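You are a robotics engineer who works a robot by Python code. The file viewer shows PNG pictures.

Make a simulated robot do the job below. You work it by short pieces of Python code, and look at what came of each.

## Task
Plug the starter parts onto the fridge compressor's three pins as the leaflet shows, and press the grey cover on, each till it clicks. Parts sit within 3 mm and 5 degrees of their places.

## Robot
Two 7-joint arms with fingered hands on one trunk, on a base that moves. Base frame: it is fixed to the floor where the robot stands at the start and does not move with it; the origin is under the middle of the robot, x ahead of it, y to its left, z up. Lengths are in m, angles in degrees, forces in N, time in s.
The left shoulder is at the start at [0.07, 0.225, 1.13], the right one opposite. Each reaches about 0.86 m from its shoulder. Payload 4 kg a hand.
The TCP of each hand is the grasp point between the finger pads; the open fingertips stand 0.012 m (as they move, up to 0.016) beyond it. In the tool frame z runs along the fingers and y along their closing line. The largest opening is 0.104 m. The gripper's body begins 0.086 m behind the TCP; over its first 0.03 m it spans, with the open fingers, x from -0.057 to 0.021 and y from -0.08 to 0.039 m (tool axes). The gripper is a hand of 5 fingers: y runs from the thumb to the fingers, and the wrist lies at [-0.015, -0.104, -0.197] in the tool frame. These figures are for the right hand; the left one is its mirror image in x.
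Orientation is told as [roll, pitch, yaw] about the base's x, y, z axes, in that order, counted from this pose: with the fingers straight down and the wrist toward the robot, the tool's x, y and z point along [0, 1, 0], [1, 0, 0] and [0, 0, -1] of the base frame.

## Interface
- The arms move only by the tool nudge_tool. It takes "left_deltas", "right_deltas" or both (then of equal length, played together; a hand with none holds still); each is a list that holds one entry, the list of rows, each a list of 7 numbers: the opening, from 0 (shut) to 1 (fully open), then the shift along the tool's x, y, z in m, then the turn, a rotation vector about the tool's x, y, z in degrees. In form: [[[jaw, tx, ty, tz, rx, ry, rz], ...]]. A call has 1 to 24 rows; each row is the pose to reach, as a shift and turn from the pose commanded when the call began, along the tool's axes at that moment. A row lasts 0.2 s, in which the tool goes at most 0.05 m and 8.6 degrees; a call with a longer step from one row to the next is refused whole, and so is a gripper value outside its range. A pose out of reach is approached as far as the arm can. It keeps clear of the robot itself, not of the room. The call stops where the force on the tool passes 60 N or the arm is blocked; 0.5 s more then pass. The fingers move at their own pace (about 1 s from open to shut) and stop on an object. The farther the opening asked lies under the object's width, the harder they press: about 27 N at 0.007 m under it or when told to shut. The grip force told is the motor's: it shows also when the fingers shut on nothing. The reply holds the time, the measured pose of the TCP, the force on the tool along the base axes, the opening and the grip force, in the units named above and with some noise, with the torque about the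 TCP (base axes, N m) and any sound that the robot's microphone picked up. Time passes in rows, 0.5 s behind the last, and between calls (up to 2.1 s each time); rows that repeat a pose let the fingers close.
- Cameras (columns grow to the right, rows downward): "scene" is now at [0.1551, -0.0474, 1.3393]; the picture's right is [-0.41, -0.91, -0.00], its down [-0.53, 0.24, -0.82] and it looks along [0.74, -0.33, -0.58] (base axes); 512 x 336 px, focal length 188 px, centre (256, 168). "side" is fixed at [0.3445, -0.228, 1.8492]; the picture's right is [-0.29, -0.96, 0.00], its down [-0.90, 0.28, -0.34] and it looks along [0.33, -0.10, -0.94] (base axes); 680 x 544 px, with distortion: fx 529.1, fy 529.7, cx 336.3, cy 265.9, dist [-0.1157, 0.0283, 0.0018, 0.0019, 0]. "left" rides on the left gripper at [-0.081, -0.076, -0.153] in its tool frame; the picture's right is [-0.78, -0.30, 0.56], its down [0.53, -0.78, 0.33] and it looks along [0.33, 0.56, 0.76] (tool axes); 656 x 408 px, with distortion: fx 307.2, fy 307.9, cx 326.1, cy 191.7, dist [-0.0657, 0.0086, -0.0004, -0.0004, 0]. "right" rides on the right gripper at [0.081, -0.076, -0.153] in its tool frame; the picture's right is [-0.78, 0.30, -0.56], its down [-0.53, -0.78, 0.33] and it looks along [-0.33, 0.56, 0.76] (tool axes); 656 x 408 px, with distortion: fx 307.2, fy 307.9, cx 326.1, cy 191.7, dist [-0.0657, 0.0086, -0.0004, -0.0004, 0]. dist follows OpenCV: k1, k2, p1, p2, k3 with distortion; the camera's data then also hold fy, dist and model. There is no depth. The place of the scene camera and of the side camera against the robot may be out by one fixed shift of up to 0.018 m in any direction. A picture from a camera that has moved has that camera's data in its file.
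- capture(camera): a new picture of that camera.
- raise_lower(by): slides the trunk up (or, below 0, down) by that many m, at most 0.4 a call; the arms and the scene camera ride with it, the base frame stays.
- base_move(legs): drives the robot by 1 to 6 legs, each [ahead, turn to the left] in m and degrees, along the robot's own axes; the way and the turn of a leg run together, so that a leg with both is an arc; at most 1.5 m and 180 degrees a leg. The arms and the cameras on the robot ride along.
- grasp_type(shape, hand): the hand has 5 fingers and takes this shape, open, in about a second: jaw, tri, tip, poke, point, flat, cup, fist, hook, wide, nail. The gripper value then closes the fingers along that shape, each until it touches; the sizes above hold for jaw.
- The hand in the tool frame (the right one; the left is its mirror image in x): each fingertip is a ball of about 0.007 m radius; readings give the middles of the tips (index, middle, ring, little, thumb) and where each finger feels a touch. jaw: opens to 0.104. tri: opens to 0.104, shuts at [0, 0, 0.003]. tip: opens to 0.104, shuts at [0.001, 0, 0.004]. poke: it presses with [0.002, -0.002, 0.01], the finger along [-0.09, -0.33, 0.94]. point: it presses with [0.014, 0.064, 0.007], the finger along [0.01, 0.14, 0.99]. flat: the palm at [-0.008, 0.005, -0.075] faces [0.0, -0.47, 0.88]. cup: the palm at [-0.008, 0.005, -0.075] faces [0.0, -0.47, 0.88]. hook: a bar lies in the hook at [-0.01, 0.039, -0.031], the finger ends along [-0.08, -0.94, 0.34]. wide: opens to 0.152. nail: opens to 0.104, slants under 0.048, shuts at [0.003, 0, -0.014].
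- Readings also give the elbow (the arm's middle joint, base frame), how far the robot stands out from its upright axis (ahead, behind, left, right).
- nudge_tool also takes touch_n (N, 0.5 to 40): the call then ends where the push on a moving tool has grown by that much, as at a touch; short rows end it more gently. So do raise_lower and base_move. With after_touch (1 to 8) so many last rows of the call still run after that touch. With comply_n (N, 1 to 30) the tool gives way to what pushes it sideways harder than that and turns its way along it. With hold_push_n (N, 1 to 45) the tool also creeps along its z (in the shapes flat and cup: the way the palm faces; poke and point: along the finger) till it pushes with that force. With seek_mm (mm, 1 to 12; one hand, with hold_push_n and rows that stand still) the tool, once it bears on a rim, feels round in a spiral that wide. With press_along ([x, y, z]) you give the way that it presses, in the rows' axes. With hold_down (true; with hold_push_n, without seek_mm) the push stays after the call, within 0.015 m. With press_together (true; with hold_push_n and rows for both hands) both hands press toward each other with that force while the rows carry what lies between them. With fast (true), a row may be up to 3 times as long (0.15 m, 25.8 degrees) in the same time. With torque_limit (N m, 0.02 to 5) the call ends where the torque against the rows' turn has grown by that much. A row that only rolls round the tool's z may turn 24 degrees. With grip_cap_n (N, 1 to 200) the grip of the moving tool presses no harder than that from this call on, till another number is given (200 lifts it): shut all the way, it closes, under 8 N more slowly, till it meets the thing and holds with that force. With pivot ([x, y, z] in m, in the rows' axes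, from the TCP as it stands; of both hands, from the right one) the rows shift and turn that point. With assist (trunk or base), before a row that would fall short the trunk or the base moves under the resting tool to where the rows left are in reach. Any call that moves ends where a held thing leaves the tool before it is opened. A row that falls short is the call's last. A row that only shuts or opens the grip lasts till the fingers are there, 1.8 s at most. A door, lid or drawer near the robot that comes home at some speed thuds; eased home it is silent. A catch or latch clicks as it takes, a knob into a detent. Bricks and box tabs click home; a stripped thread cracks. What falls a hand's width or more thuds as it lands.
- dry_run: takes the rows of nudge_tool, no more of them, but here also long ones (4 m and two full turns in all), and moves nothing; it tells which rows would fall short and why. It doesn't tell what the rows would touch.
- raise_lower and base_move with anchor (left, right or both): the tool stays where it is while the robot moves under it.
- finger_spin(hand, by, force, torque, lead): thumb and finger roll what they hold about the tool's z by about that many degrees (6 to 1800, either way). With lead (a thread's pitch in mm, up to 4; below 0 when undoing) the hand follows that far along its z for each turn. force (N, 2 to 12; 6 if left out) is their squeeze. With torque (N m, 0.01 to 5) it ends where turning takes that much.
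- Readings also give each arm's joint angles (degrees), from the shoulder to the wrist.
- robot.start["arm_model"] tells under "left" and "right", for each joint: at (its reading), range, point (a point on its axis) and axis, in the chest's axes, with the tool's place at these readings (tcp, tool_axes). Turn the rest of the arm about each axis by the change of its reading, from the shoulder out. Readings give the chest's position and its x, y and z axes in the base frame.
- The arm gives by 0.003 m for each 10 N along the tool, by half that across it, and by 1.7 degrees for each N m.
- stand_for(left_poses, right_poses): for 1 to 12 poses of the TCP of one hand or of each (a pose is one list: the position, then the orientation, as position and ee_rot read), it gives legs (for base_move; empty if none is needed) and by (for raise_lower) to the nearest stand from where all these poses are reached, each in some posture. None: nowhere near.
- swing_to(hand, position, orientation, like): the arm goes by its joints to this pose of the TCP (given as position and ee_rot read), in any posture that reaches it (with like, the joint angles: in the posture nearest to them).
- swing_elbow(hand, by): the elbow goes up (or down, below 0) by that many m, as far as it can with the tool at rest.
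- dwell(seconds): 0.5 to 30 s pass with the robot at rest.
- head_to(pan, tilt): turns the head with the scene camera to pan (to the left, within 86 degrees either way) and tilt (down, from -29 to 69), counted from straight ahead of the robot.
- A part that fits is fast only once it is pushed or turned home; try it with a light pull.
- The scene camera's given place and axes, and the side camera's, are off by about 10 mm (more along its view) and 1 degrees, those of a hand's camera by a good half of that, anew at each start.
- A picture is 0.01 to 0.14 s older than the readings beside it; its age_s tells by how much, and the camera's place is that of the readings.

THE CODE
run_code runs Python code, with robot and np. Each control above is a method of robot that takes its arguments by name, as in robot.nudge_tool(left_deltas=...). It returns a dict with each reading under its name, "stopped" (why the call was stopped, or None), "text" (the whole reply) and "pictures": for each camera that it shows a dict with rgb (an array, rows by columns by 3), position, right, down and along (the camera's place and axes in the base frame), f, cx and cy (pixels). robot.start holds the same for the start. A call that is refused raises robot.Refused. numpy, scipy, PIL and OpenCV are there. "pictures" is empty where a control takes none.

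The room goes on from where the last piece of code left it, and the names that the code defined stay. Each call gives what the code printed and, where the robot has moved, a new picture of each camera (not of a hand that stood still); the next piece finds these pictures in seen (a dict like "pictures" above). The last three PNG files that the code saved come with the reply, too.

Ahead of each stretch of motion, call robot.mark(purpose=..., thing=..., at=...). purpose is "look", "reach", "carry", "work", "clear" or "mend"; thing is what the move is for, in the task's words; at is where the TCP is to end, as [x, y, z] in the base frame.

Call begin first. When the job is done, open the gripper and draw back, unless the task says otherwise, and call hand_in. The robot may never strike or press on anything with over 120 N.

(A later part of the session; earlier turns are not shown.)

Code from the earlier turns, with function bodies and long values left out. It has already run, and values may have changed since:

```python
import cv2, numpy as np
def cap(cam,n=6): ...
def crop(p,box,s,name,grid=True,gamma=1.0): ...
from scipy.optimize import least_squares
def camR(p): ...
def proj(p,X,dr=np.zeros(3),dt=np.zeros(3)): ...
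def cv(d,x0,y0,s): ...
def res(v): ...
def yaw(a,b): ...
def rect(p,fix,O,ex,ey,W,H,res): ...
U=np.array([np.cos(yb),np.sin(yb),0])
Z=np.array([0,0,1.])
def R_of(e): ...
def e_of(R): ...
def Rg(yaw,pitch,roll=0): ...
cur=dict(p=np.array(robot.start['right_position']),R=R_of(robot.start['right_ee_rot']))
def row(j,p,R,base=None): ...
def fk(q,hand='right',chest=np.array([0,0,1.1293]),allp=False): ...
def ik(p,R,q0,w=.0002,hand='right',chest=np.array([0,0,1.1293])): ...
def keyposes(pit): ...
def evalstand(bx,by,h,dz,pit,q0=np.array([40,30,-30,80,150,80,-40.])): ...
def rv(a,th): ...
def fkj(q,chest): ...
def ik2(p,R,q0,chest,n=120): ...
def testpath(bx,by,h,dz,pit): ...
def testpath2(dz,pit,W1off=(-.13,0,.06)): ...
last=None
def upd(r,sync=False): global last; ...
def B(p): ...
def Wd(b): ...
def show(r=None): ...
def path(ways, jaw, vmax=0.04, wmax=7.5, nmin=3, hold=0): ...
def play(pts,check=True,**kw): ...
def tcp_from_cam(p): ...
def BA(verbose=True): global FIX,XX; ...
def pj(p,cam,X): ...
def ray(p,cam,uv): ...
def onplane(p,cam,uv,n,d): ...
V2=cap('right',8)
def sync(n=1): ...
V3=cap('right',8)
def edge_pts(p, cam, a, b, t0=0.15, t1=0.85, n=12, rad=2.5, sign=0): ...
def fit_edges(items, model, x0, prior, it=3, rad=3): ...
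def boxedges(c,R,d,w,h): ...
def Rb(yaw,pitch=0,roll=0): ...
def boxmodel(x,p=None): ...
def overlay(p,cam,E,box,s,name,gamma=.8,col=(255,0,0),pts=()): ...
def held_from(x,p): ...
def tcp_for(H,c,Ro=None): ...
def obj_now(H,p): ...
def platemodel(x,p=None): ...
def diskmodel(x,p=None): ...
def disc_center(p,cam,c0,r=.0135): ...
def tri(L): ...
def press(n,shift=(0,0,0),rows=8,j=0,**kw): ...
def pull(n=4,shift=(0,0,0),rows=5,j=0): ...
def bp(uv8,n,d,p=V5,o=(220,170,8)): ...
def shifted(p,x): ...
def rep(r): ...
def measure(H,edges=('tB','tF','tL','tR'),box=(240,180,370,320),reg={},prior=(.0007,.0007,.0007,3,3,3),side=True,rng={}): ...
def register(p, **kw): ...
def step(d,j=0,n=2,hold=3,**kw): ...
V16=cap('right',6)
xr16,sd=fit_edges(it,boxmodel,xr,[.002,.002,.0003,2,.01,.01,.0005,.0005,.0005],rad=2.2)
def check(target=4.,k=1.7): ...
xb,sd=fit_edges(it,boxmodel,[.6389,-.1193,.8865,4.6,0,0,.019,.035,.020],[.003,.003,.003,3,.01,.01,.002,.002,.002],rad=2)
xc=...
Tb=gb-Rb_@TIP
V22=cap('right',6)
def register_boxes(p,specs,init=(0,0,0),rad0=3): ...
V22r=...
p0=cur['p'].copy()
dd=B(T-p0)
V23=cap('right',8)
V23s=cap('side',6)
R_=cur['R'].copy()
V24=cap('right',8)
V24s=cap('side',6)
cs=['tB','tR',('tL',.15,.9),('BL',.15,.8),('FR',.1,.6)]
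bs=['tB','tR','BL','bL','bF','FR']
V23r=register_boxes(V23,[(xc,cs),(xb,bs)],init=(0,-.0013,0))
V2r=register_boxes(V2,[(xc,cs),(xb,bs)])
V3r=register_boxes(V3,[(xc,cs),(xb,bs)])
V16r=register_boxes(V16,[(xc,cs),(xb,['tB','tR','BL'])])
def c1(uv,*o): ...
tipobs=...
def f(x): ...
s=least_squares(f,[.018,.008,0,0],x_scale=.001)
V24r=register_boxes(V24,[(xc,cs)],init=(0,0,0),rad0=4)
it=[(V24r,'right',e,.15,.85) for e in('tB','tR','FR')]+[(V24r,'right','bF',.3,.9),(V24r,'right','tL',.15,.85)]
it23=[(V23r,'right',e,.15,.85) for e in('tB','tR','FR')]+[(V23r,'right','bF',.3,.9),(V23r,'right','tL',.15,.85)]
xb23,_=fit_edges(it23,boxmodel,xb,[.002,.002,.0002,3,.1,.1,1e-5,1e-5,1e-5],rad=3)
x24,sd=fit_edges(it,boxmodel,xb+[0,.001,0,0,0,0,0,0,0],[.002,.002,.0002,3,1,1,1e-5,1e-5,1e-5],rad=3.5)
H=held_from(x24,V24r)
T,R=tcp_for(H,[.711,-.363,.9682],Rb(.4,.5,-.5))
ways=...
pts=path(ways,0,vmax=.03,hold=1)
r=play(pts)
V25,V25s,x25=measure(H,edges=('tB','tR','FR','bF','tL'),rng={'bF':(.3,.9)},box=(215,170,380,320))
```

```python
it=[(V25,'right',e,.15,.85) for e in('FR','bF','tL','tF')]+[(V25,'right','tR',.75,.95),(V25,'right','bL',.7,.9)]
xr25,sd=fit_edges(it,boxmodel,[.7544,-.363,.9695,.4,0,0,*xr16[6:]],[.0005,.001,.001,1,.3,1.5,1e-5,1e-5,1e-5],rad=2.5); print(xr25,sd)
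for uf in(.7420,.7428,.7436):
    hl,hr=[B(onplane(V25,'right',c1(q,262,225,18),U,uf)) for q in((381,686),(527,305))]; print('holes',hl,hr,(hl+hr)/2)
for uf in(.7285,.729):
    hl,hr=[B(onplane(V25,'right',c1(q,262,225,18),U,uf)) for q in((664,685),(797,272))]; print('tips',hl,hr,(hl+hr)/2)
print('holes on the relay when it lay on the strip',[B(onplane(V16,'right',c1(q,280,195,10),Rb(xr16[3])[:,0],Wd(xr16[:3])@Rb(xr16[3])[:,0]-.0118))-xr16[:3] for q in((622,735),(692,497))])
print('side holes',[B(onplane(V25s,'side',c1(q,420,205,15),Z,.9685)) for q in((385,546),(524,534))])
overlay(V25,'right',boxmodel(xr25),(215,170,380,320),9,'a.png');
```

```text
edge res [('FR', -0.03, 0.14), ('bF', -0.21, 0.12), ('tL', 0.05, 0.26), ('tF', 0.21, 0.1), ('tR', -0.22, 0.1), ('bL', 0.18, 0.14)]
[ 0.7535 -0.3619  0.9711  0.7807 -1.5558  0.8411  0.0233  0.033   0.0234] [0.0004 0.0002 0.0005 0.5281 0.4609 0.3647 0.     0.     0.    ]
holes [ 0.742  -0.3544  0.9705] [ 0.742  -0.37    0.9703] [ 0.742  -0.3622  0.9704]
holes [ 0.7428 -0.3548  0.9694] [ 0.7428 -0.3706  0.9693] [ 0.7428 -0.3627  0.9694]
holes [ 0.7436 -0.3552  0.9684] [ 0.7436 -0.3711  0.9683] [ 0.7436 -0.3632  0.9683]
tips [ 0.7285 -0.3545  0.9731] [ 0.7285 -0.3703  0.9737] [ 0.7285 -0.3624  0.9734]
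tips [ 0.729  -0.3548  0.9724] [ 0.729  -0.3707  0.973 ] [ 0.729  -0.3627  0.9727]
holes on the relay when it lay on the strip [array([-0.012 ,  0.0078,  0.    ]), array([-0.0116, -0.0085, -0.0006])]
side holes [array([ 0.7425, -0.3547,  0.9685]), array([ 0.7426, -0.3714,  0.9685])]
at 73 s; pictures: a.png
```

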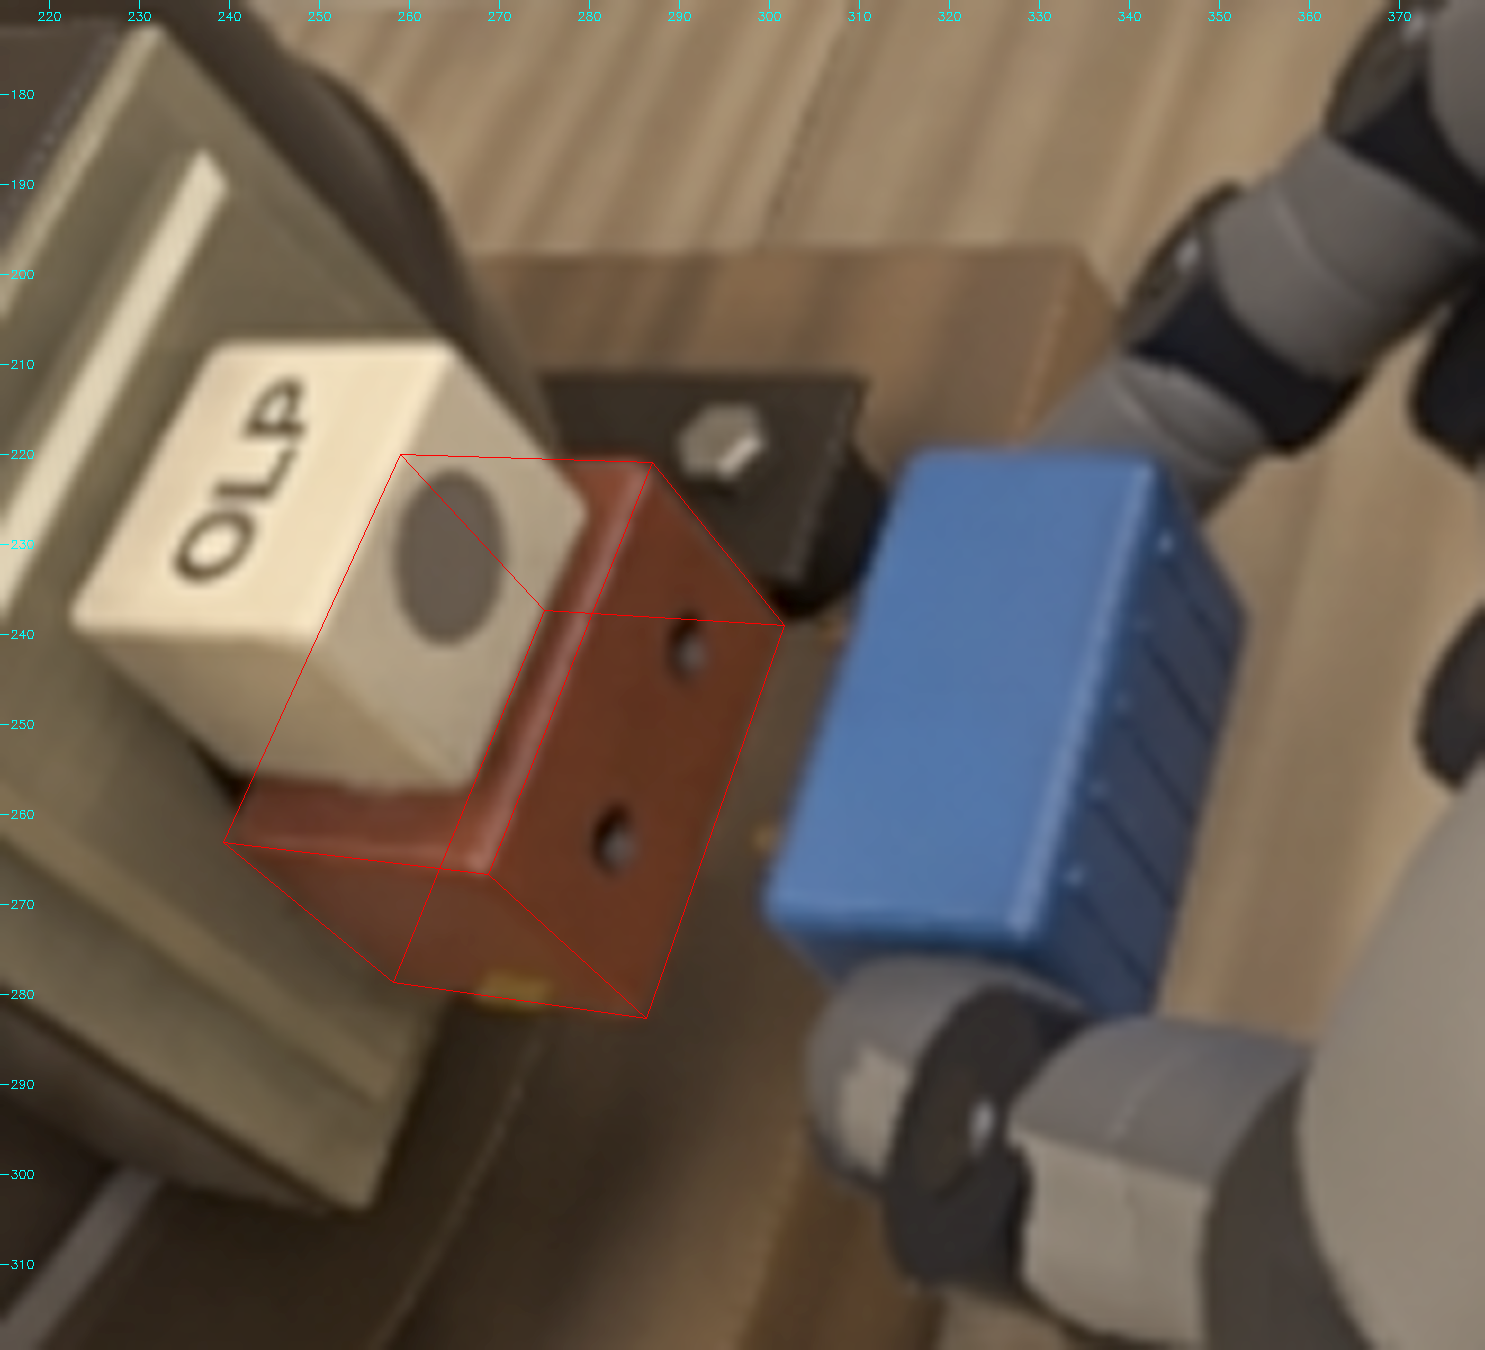

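```python
H=held_from(x25,V25); cur['p'],cur['R']=tcp_from_cam(V25)
p0=cur['p'].copy(); R_=cur['R'].copy()
robot.mark(purpose='work',thing='blue capacitor into the relay',at=list(map(float,p0+Wd([.022,.0002,-.0026]))))
ds=[2.5,5.5,8.5,11,13,15,17,19,21]
r=play([(0,p0+Wd([d*.001,min(1,d/7)*.0002,-min(1,d/7)*.0026]),R_) for d in ds],check=False,touch_n=5); rep(r); print(r.get('right_touch'))
V26,V26s,x26=measure(H,edges=('tB','tR','FR','bF','tL'),rng={'bF':(.3,.9)},box=(230,170,380,320))
```

```text
t 75.8 stopped stopped in row 9 (right hand): the force on the tool changed by as much as was asked; the commanded pose now lies on the row's line, as far along as the tool got | uvz [ 0.7233 -0.3653  0.9692] rot [59.3, 1.8, -103.7] | cmd [ 0.7233 -0.3653  0.9692] | F uvz [-1.3 -1.1 -0.6] T [0.01, -0.03, 0.01] open 0.0275 grip 27.3 q [20.7, 29.5, -2.2, 95.5, -22.1, -75.9, 125.7]
   extra {'right_touch': [[0.0016, 0.0177, 0.0046], None, None, None, [-0.0002, -0.0177, 0.0028]], "right joints allow a turn about the tool's z of": [210.0, -140.0], 'stopped in row 9 (right hand)': "the force on the tool changed by as much as was asked; the commanded pose now lies on the row's line, as far along as the tool got"}
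['clock: 75.8', "stopped in row 9 (right hand): the force on the tool changed by as much as was asked; the commanded pose now lies on the row's line, as far along as the tool got"]
[[0.0016, 0.0177, 0.0046], None, None, None, [-0.0002, -0.0177, 0.0028]]
coarse (np.float64(3.5), np.float64(3.0)) [ 0.0015 -0.0006  0.0021]
reg [-0.0001 -0.     -0.0001  0.0739 -0.0117  0.0034] [('ptF', 0.11), ('ptB', -0.04), ('qtF', 0.04), ('qtB', -0.17), ('pend', 0.21), ('qL', 0.11), ('qR', -0.02), ('pFL', -0.08), ('brR', -0.0)]
rigid [ 0.7275 -0.3634  0.9675  1.0524 -0.2057 -0.7903]
edge res [('tB', 0.07, 0.14), ('tR', -0.19, 0.18), ('FR', 0.27, 0.58), ('bF', 0.07, 0.06), ('tL', 0.05, 0.2)]
fit   [ 0.7275 -0.3632  0.9677  0.5638  0.6149 -0.5896]
at 76 s; pictures: scene, right, side, a.png, b.png
```

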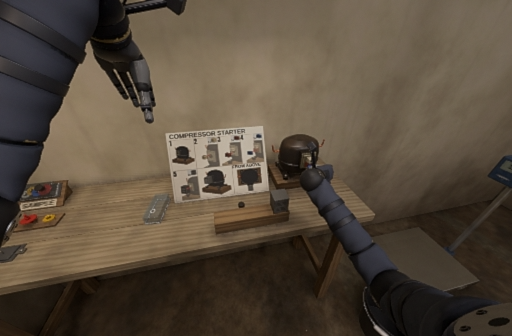

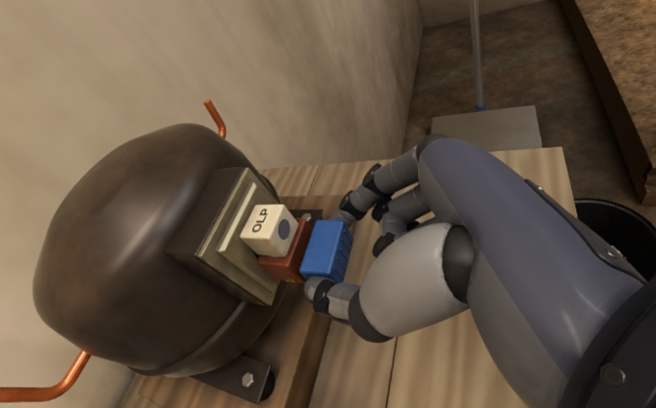

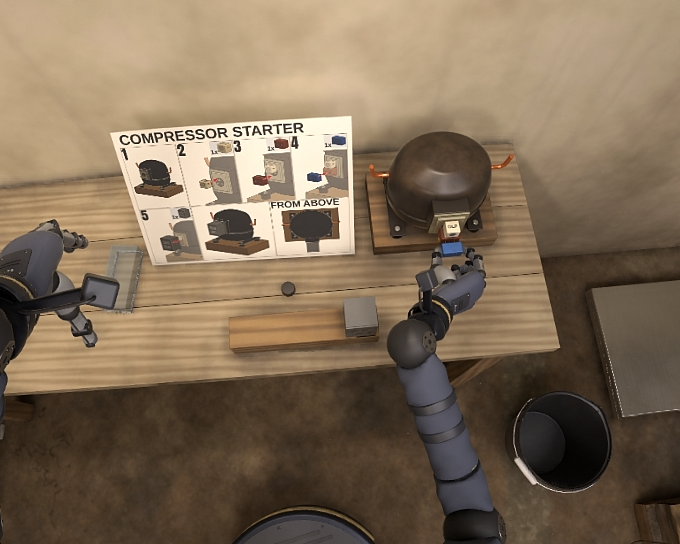

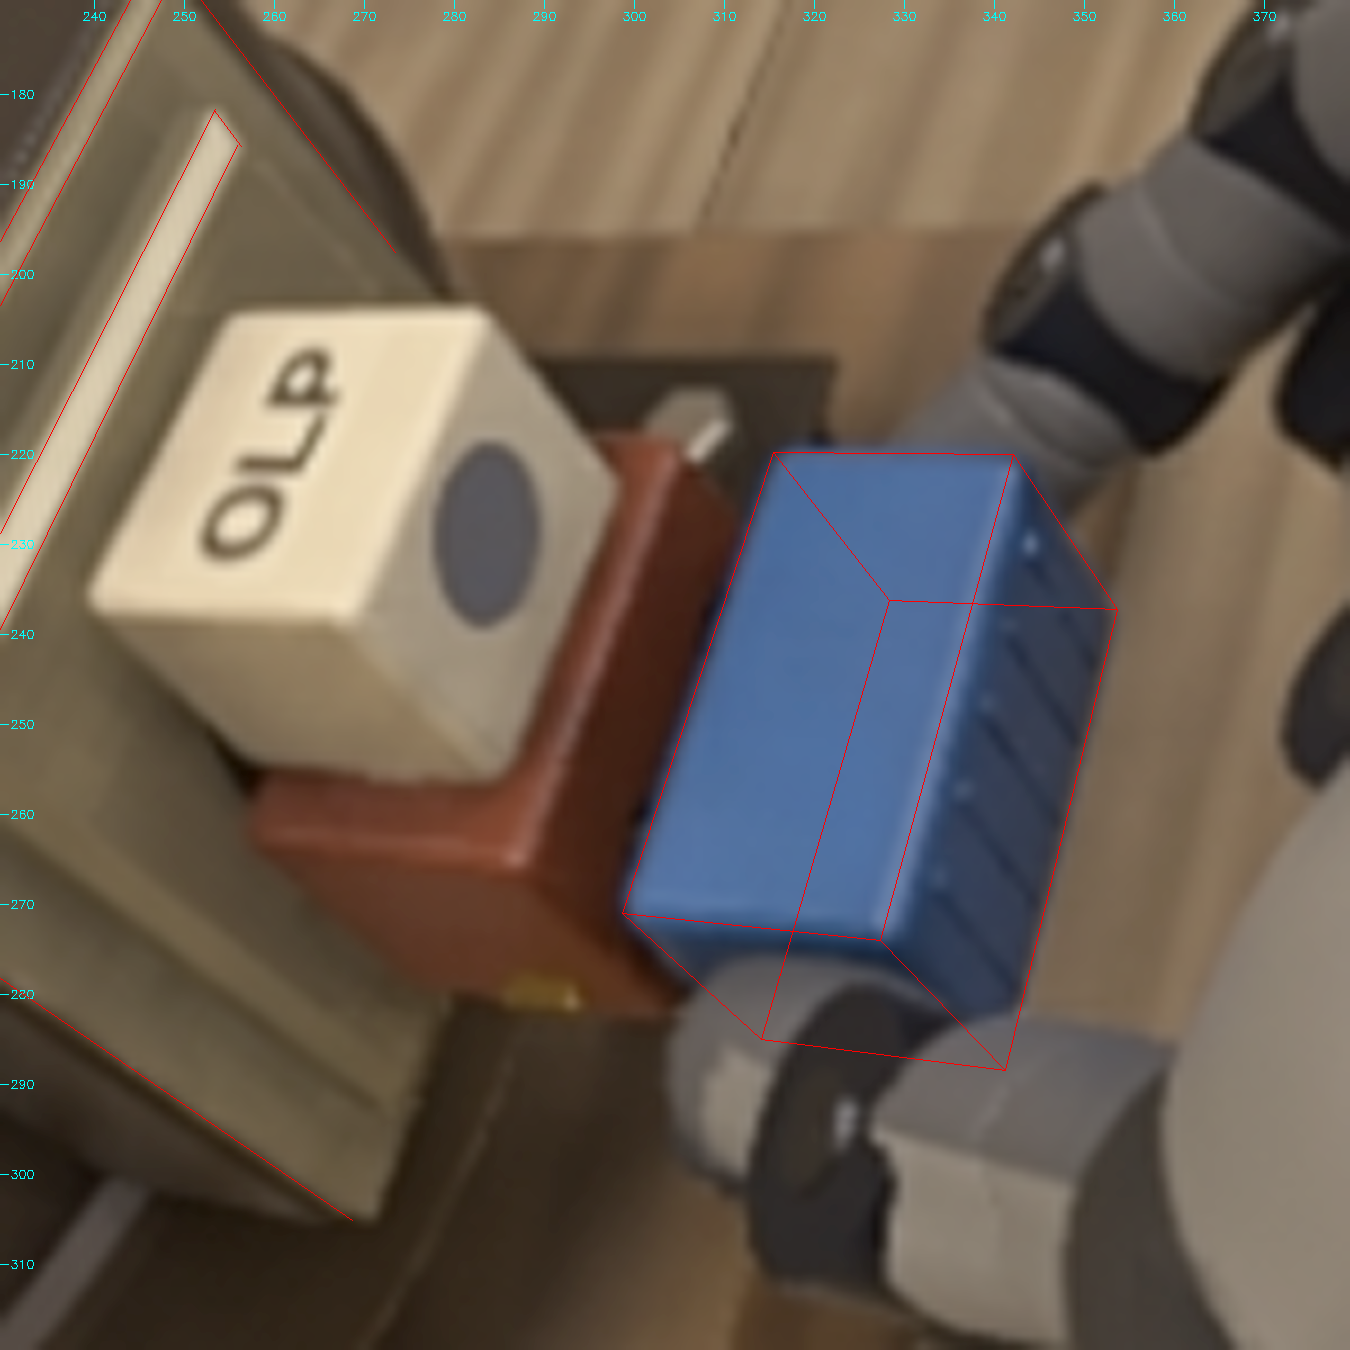

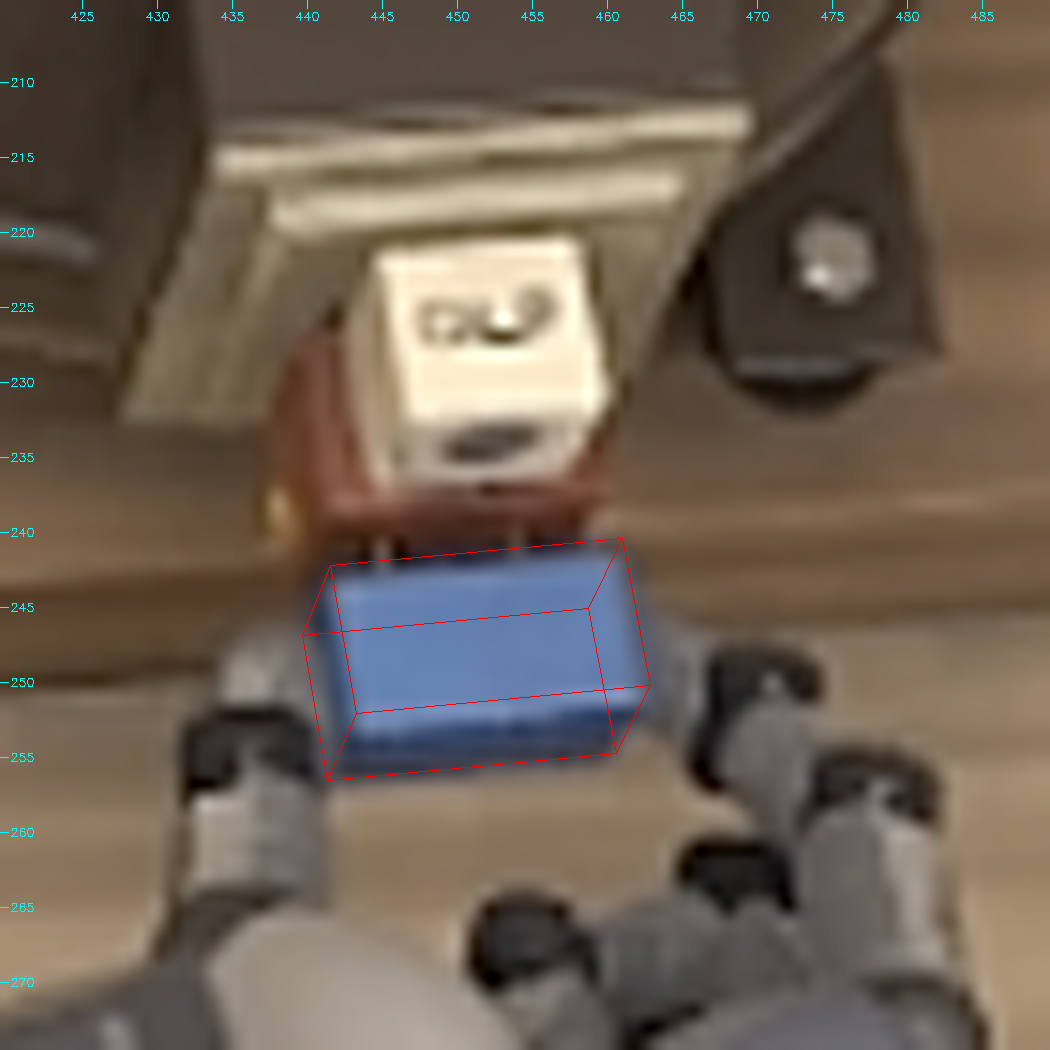

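```python
p0=cur['p'].copy(); R_=cur['R'].copy()
r=play([(0,p0+Wd([d*.001,0,0]),R_) for d in(1.5,3,4.5,6,7.5)],check=False,touch_n=10); rep(r); print(r.get('right_touch'))
V27,V27s,x27=measure(H,edges=('tB','tR','FR','bF','tL'),rng={'bF':(.3,.9)},box=(230,170,380,320),prior=(.001,.001,.001,3,4,3))
```

```text
t 77.0 stopped None | uvz [ 0.7273 -0.3653  0.9701] rot [59.1, 1.7, -103.8] | cmd [ 0.7308 -0.3653  0.9692] | F uvz [-9.4 -0.4 -1.3] T [-0.01, 0.08, -0.01] open 0.0275 grip 27.0 q [21.6, 29.2, -2.5, 94.5, -22.3, -75.8, 125.5]
   extra {'right_touch': [[0.0013, 0.0176, 0.0035], None, None, None, [0.0001, -0.0181, 0.0028]], "right joints allow a turn about the tool's z of": [210.0, -140.0]}
['clock: 77.0']
[[0.0013, 0.0176, 0.0035], None, None, None, [0.0001, -0.0181, 0.0028]]
coarse (np.float64(2.0), np.float64(1.0)) [ 0.0008 -0.      0.0009]
reg [-0.0008  0.0001  0.0006 -0.0024  0.0172  0.0032] [('ptF', 0.11), ('ptB', -0.04), ('qtF', 0.03), ('qtB', -0.14), ('pend', 0.01), ('qL', 0.17), ('qR', 0.05), ('pFL', -0.04), ('brR', -0.01)]
rigid [ 0.7303 -0.3635  0.9681  0.8748 -0.2657 -0.8673]
edge res [('tB', 0.01, 0.09), ('tR', -0.11, 0.32), ('FR', 0.13, 0.57), ('bF', 0.07, 0.08), ('tL', 0.03, 0.23)]
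fit   [ 0.7293 -0.3633  0.9682  0.2545  1.2162 -0.8383]
at 77 s; pictures: scene, side, a.png, b.png
```

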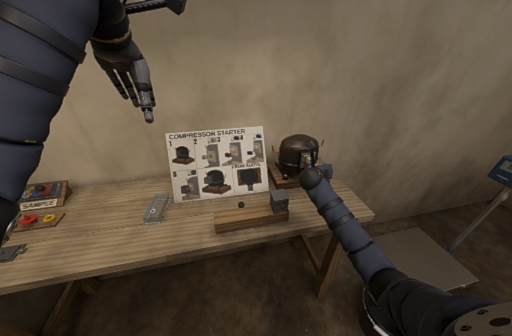

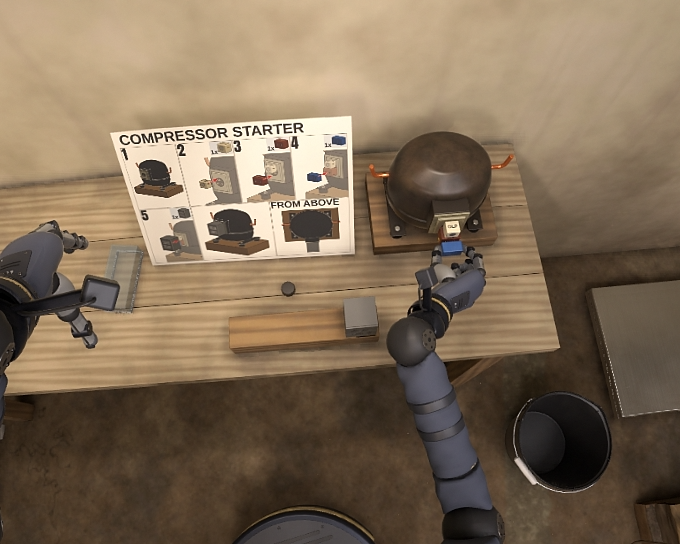

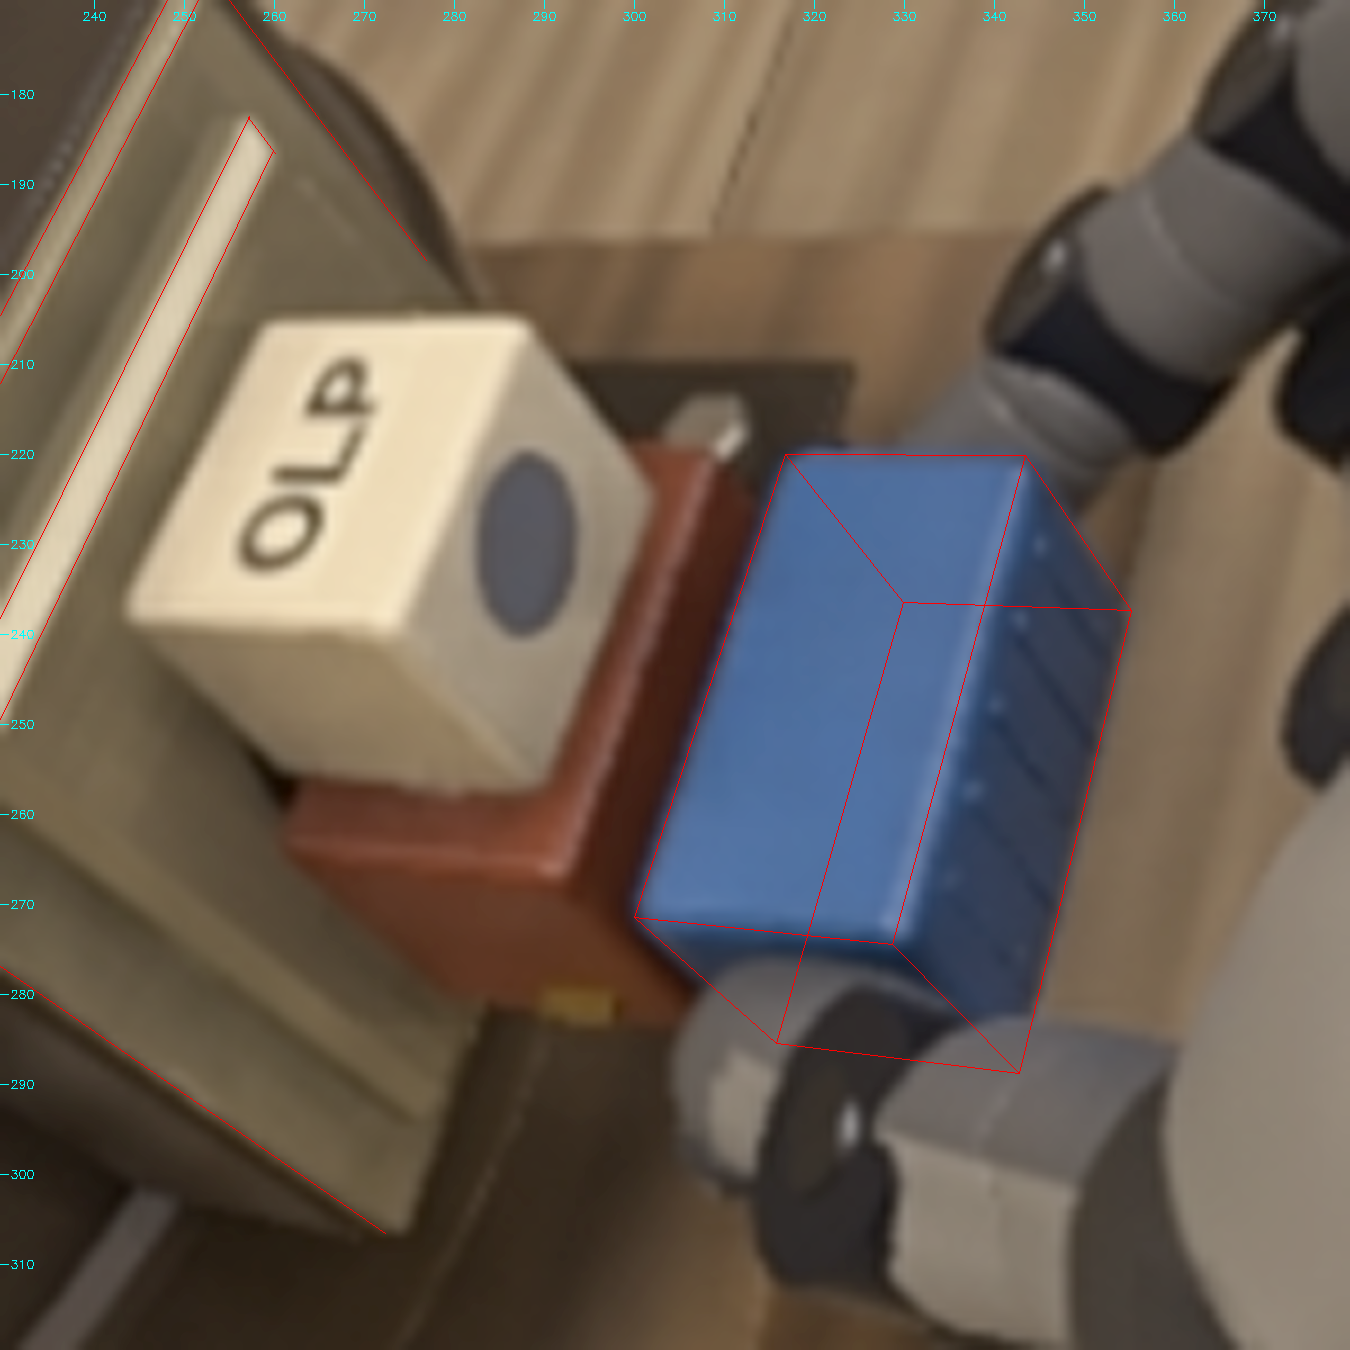

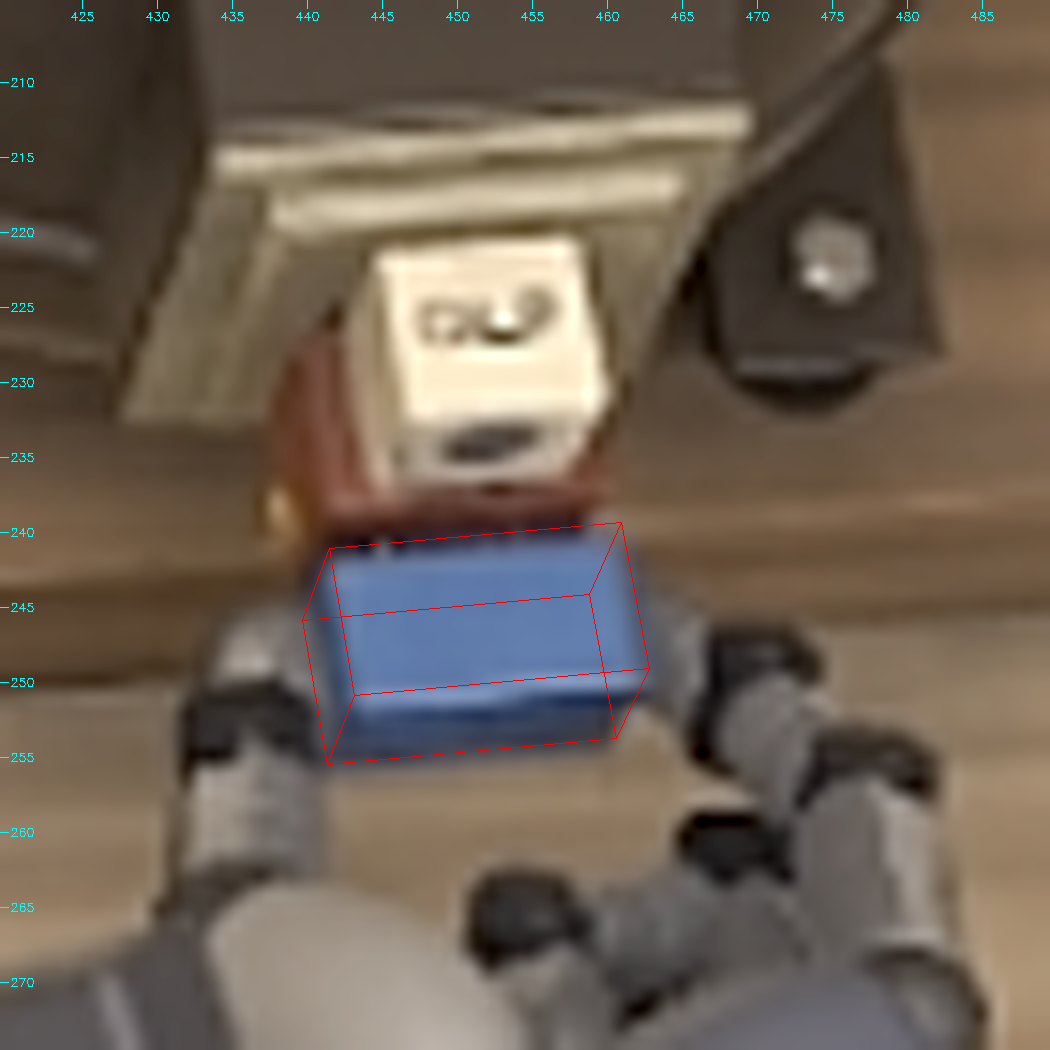

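```python
r=press(24,shift=(0,0,-.0004),rows=10); print(r.get('right_touch'))
V28=register(cap('right',6)); V28s=cap('side',6)
xs=x27.copy(); xs[:6]=[.7333,-.363,.9686,.5,0,0]
overlay(V28,'right',boxmodel(xs),(230,170,380,320),9,'a.png'); overlay(V28s,'side',boxmodel(xs),(420,205,490,275),15,'b.png');
```

```text
t 79.1 stopped None | uvz [ 0.7329 -0.3643  0.9725] rot [59.0, 1.9, -104.2] | cmd [ 0.7329 -0.3643  0.9725] | F uvz [-22.8   0.5  -0.2] T [0.08, 0.04, -0.08] open 0.0273 grip 26.8 q [23.3, 28.7, -2.8, 92.3, -22.5, -75.4, 125.4]
   extra {'left_mean force': [-0.16, -0.08, 0.21], 'right_mean force': [-17.54, 4.26, -0.25], 'right_touch': [[-0.0006, 0.0177, 0.0032], None, None, None, [-0.0033, -0.018, 0.0026]], "right joints allow a turn about the tool's z of": [210.0, -130.0], 'heard': 'snap'}
['clock: 79.1', 'heard: snap']
[[-0.0006, 0.0177, 0.0032], None, None, None, [-0.0033, -0.018, 0.0026]]
coarse (np.float64(3.0), np.float64(-1.5)) [0.0012 0.0013 0.0004]
reg [ 0.     -0.0003 -0.0002  0.0157 -0.0146  0.0238] [('ptF', 0.01), ('ptB', -0.03), ('qtF', 0.02), ('qtB', -0.06), ('pend', 0.39), ('qL', 0.0), ('qR', -0.08), ('pFL', -0.09), ('brR', 0.03)]
at 79 s; pictures: scene, right, side, a.png, b.png
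```

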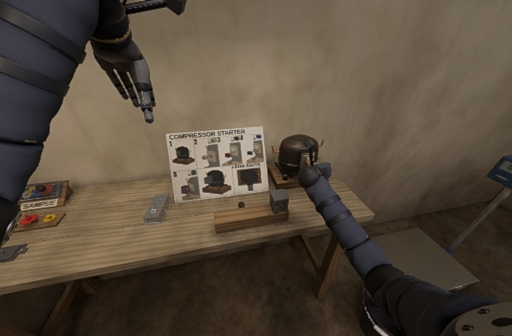

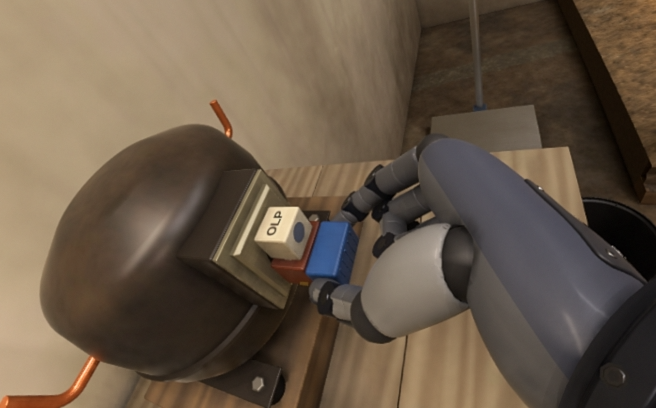

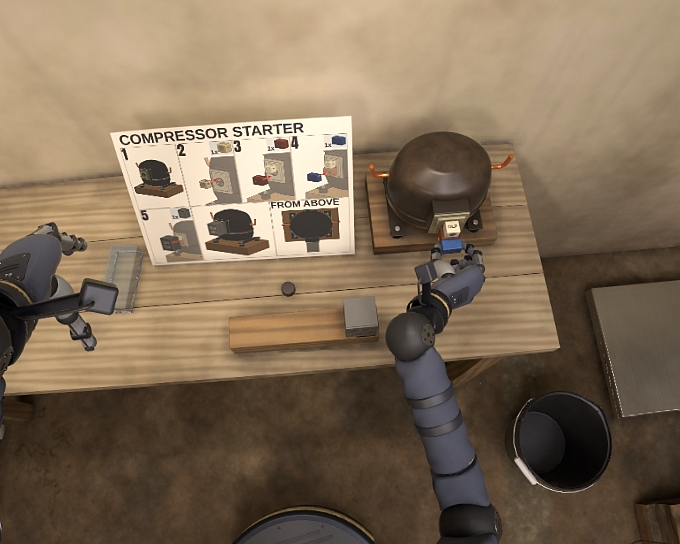

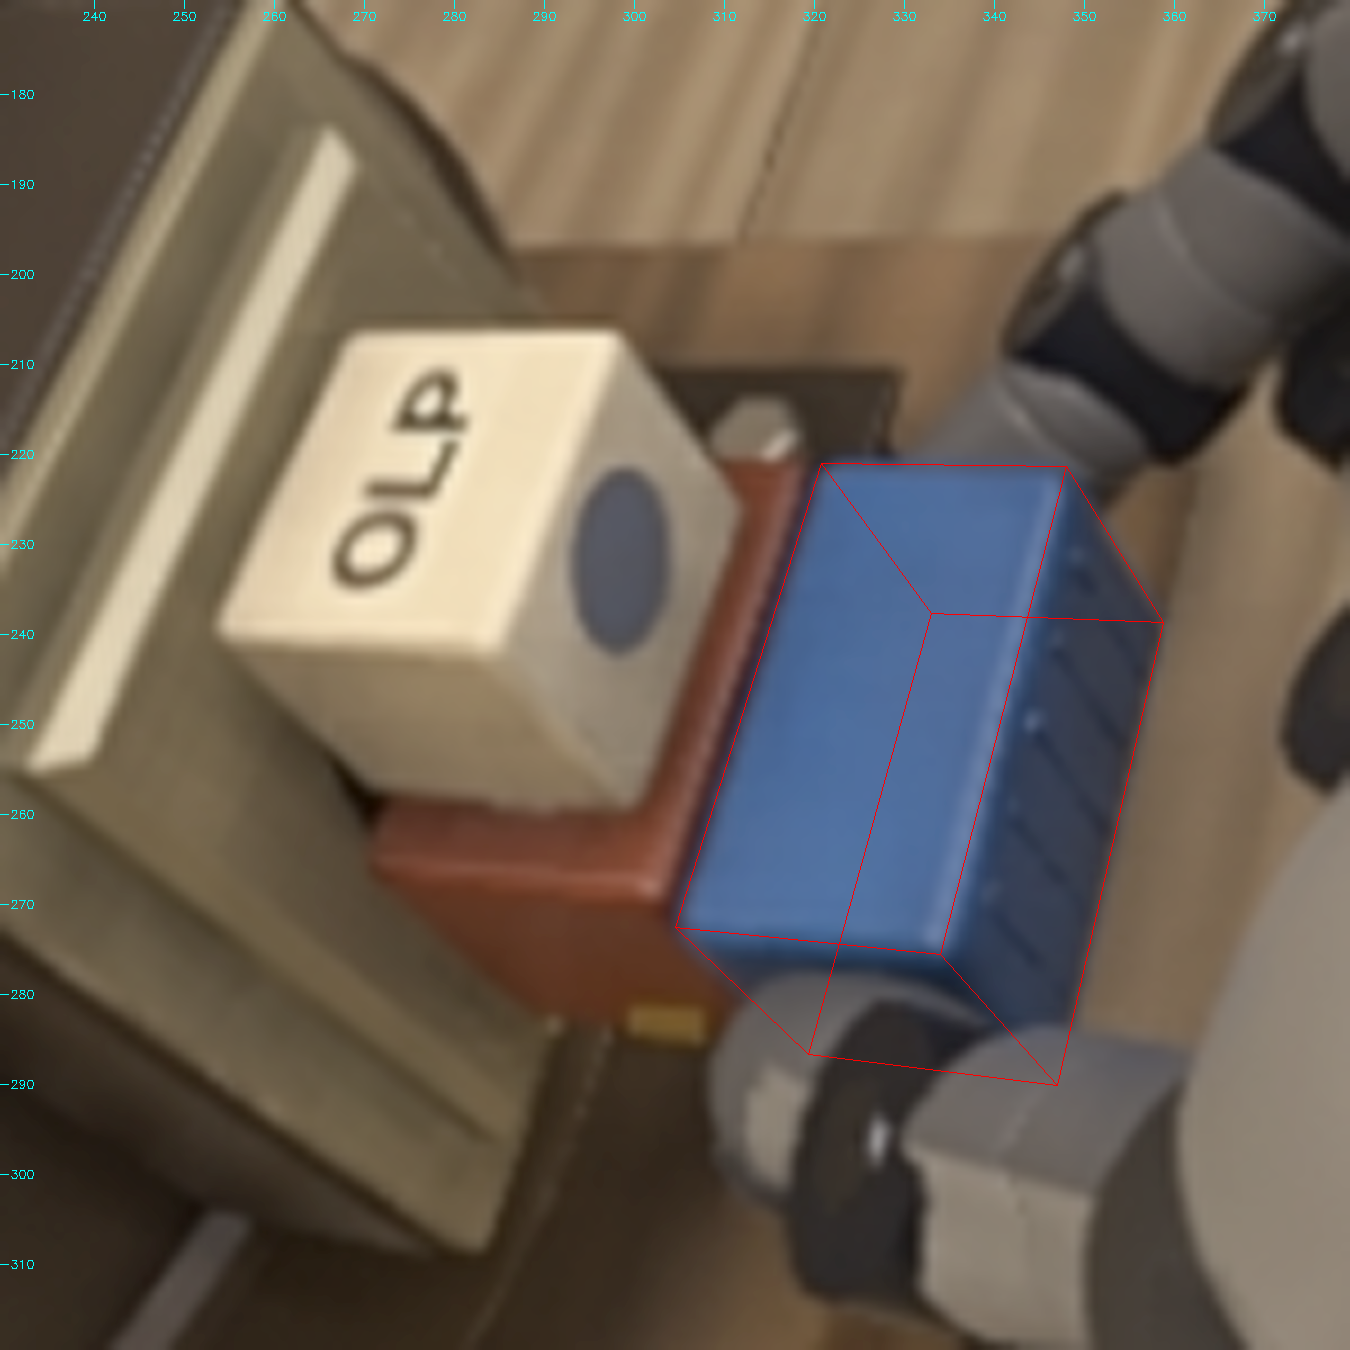

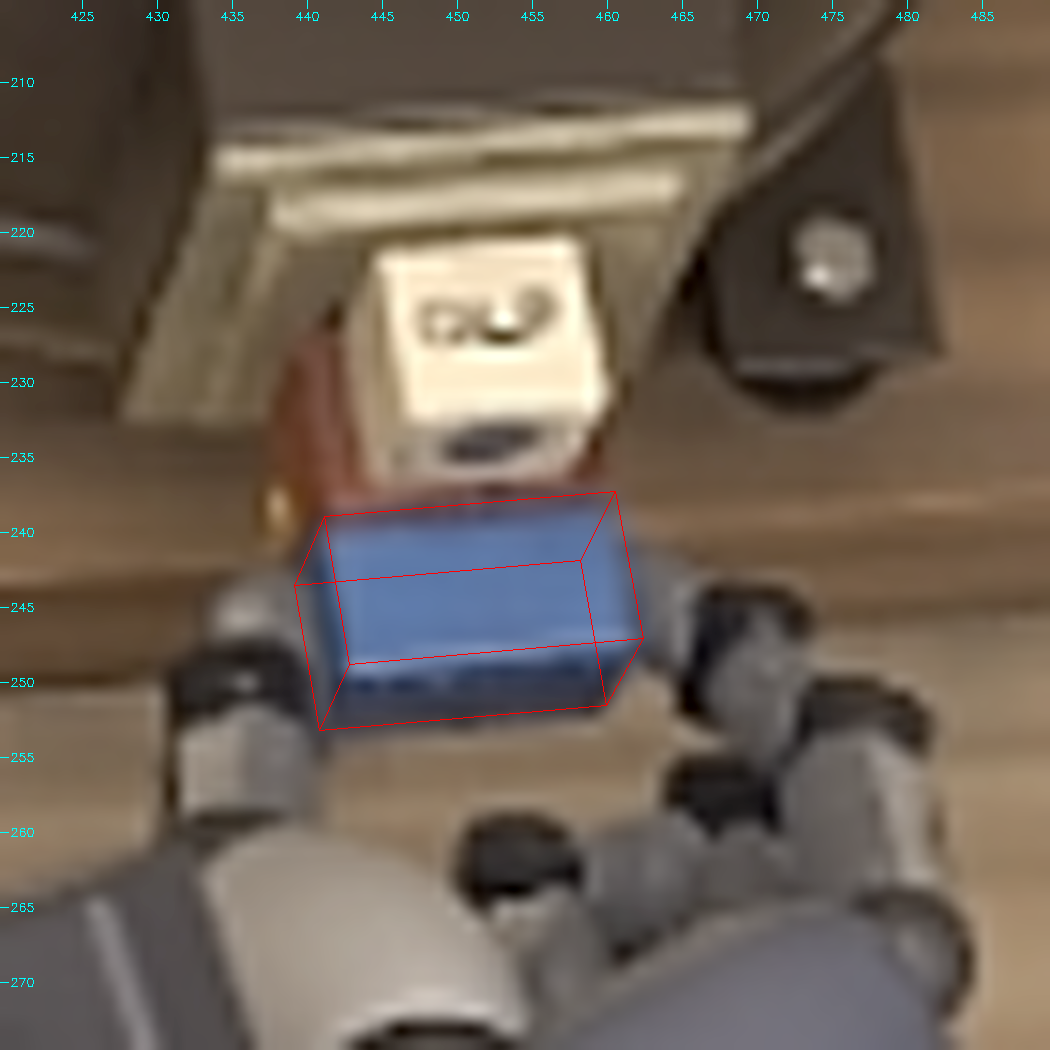

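```python
robot.mark(purpose='work',thing='blue capacitor, light pull to check',at=list(map(float,cur['p']-U*.004)))
F0=B(last['right_wrist_force'])
r,F=step([-(-F0[0]-8)/1.75*.001,0,0],n=4,hold=2)
if not r.get('heard'):
    r,F=step([-(-F[0]+.5)/1.6*.001,np.clip(F[1],-2,2)*.0002,.0007+np.clip(F[2],-2,2)*.0003],n=5,hold=3,grip_cap_n=8)
if not r.get('heard') and F[0]<2.8:
    r,F=step([-(3.7-F[0])/1.8*.001,np.clip(F[1],-2,2)*.0002,np.clip(F[2],-3,3)*.0003],n=2,hold=3)
print(r.get('right_touch'),r['right_torque'])
V29=register(cap('right',6)); overlay(V29,'right',boxmodel(xs),(230,170,380,320),9,'a.png');
```

```text
t 80.2 stopped None | uvz [ 0.7316 -0.3653  0.9707] rot [59.2, 1.7, -103.9] | cmd [ 0.7244 -0.3643  0.9725] | F uvz [-8.9 -0.3  1. ] T [-0.01, 0.03, -0.02] open 0.0273 grip 27.0 q [22.4, 28.8, -2.4, 93.4, -22.6, -75.3, 125.4]
   extra {'right_touch': [[-0.0013, 0.0184, 0.003], None, None, None, [-0.0006, -0.0171, 0.003]], "right joints allow a turn about the tool's z of": [210.0, -140.0]}
   mean F [-8.94 -0.34  1.  ] heard None
t 81.8 stopped None | uvz [ 0.7307 -0.3637  0.9705] rot [59.4, 1.8, -103.8] | cmd [ 0.7185 -0.3644  0.9735] | F uvz [ 2.9 -1.7  0.8] T [-0.04, -0.02, -0.05] open 0.0315 grip 8.0 q [21.8, 28.8, -2.1, 94.2, -22.6, -75.3, 125.2]
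   extra {'left_mean force': [0.25, 0.49, 0.13], 'right_mean force': [0.65, -2.1, 1.25], 'right_touch': [[-0.0004, 0.0181, 0.0038], None, None, None, [-0.0001, -0.0184, 0.0031]], "right joints allow a turn about the tool's z of": [210.0, -140.0]}
   mean F [ 1.09 -1.91  1.25] heard None
t 82.7 stopped None | uvz [ 0.7305 -0.3638  0.9704] rot [59.4, 1.8, -103.7] | cmd [ 0.7171 -0.3648  0.9739] | F uvz [ 4.  -1.8  1. ] T [-0.01, -0.01, -0.06] open 0.0321 grip 8.1 q [21.7, 28.9, -2.0, 94.4, -22.6, -75.3, 125.2]
   extra {'left_mean force': [0.03, 0.38, 0.37], 'right_mean force': [3.42, -2.64, 1.81], 'right_touch': [[-0.0004, 0.0185, 0.0034], None, None, None, [-0.0001, -0.0177, 0.0036]], "right joints allow a turn about the tool's z of": [210.0, -140.0]}
   mean F [ 3.91 -1.84  1.81] heard None
[[-0.0004, 0.0185, 0.0034], None, None, None, [-0.0001, -0.0177, 0.0036]] [-0.01, -0.01, -0.06]
coarse (np.float64(4.0), np.float64(0.0)) [0.0016 0.0009 0.0012]
reg [-0.0008  0.0004  0.0007  0.0024  0.0022  0.0046] [('ptF', 0.09), ('ptB', -0.05), ('qtF', 0.02), ('qtB', -0.11), ('pend', 0.06), ('qL', 0.13), ('qR', -0.02), ('pFL', -0.06), ('brR', 0.03)]
at 83 s; pictures: scene, right, left, side, a.png
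```

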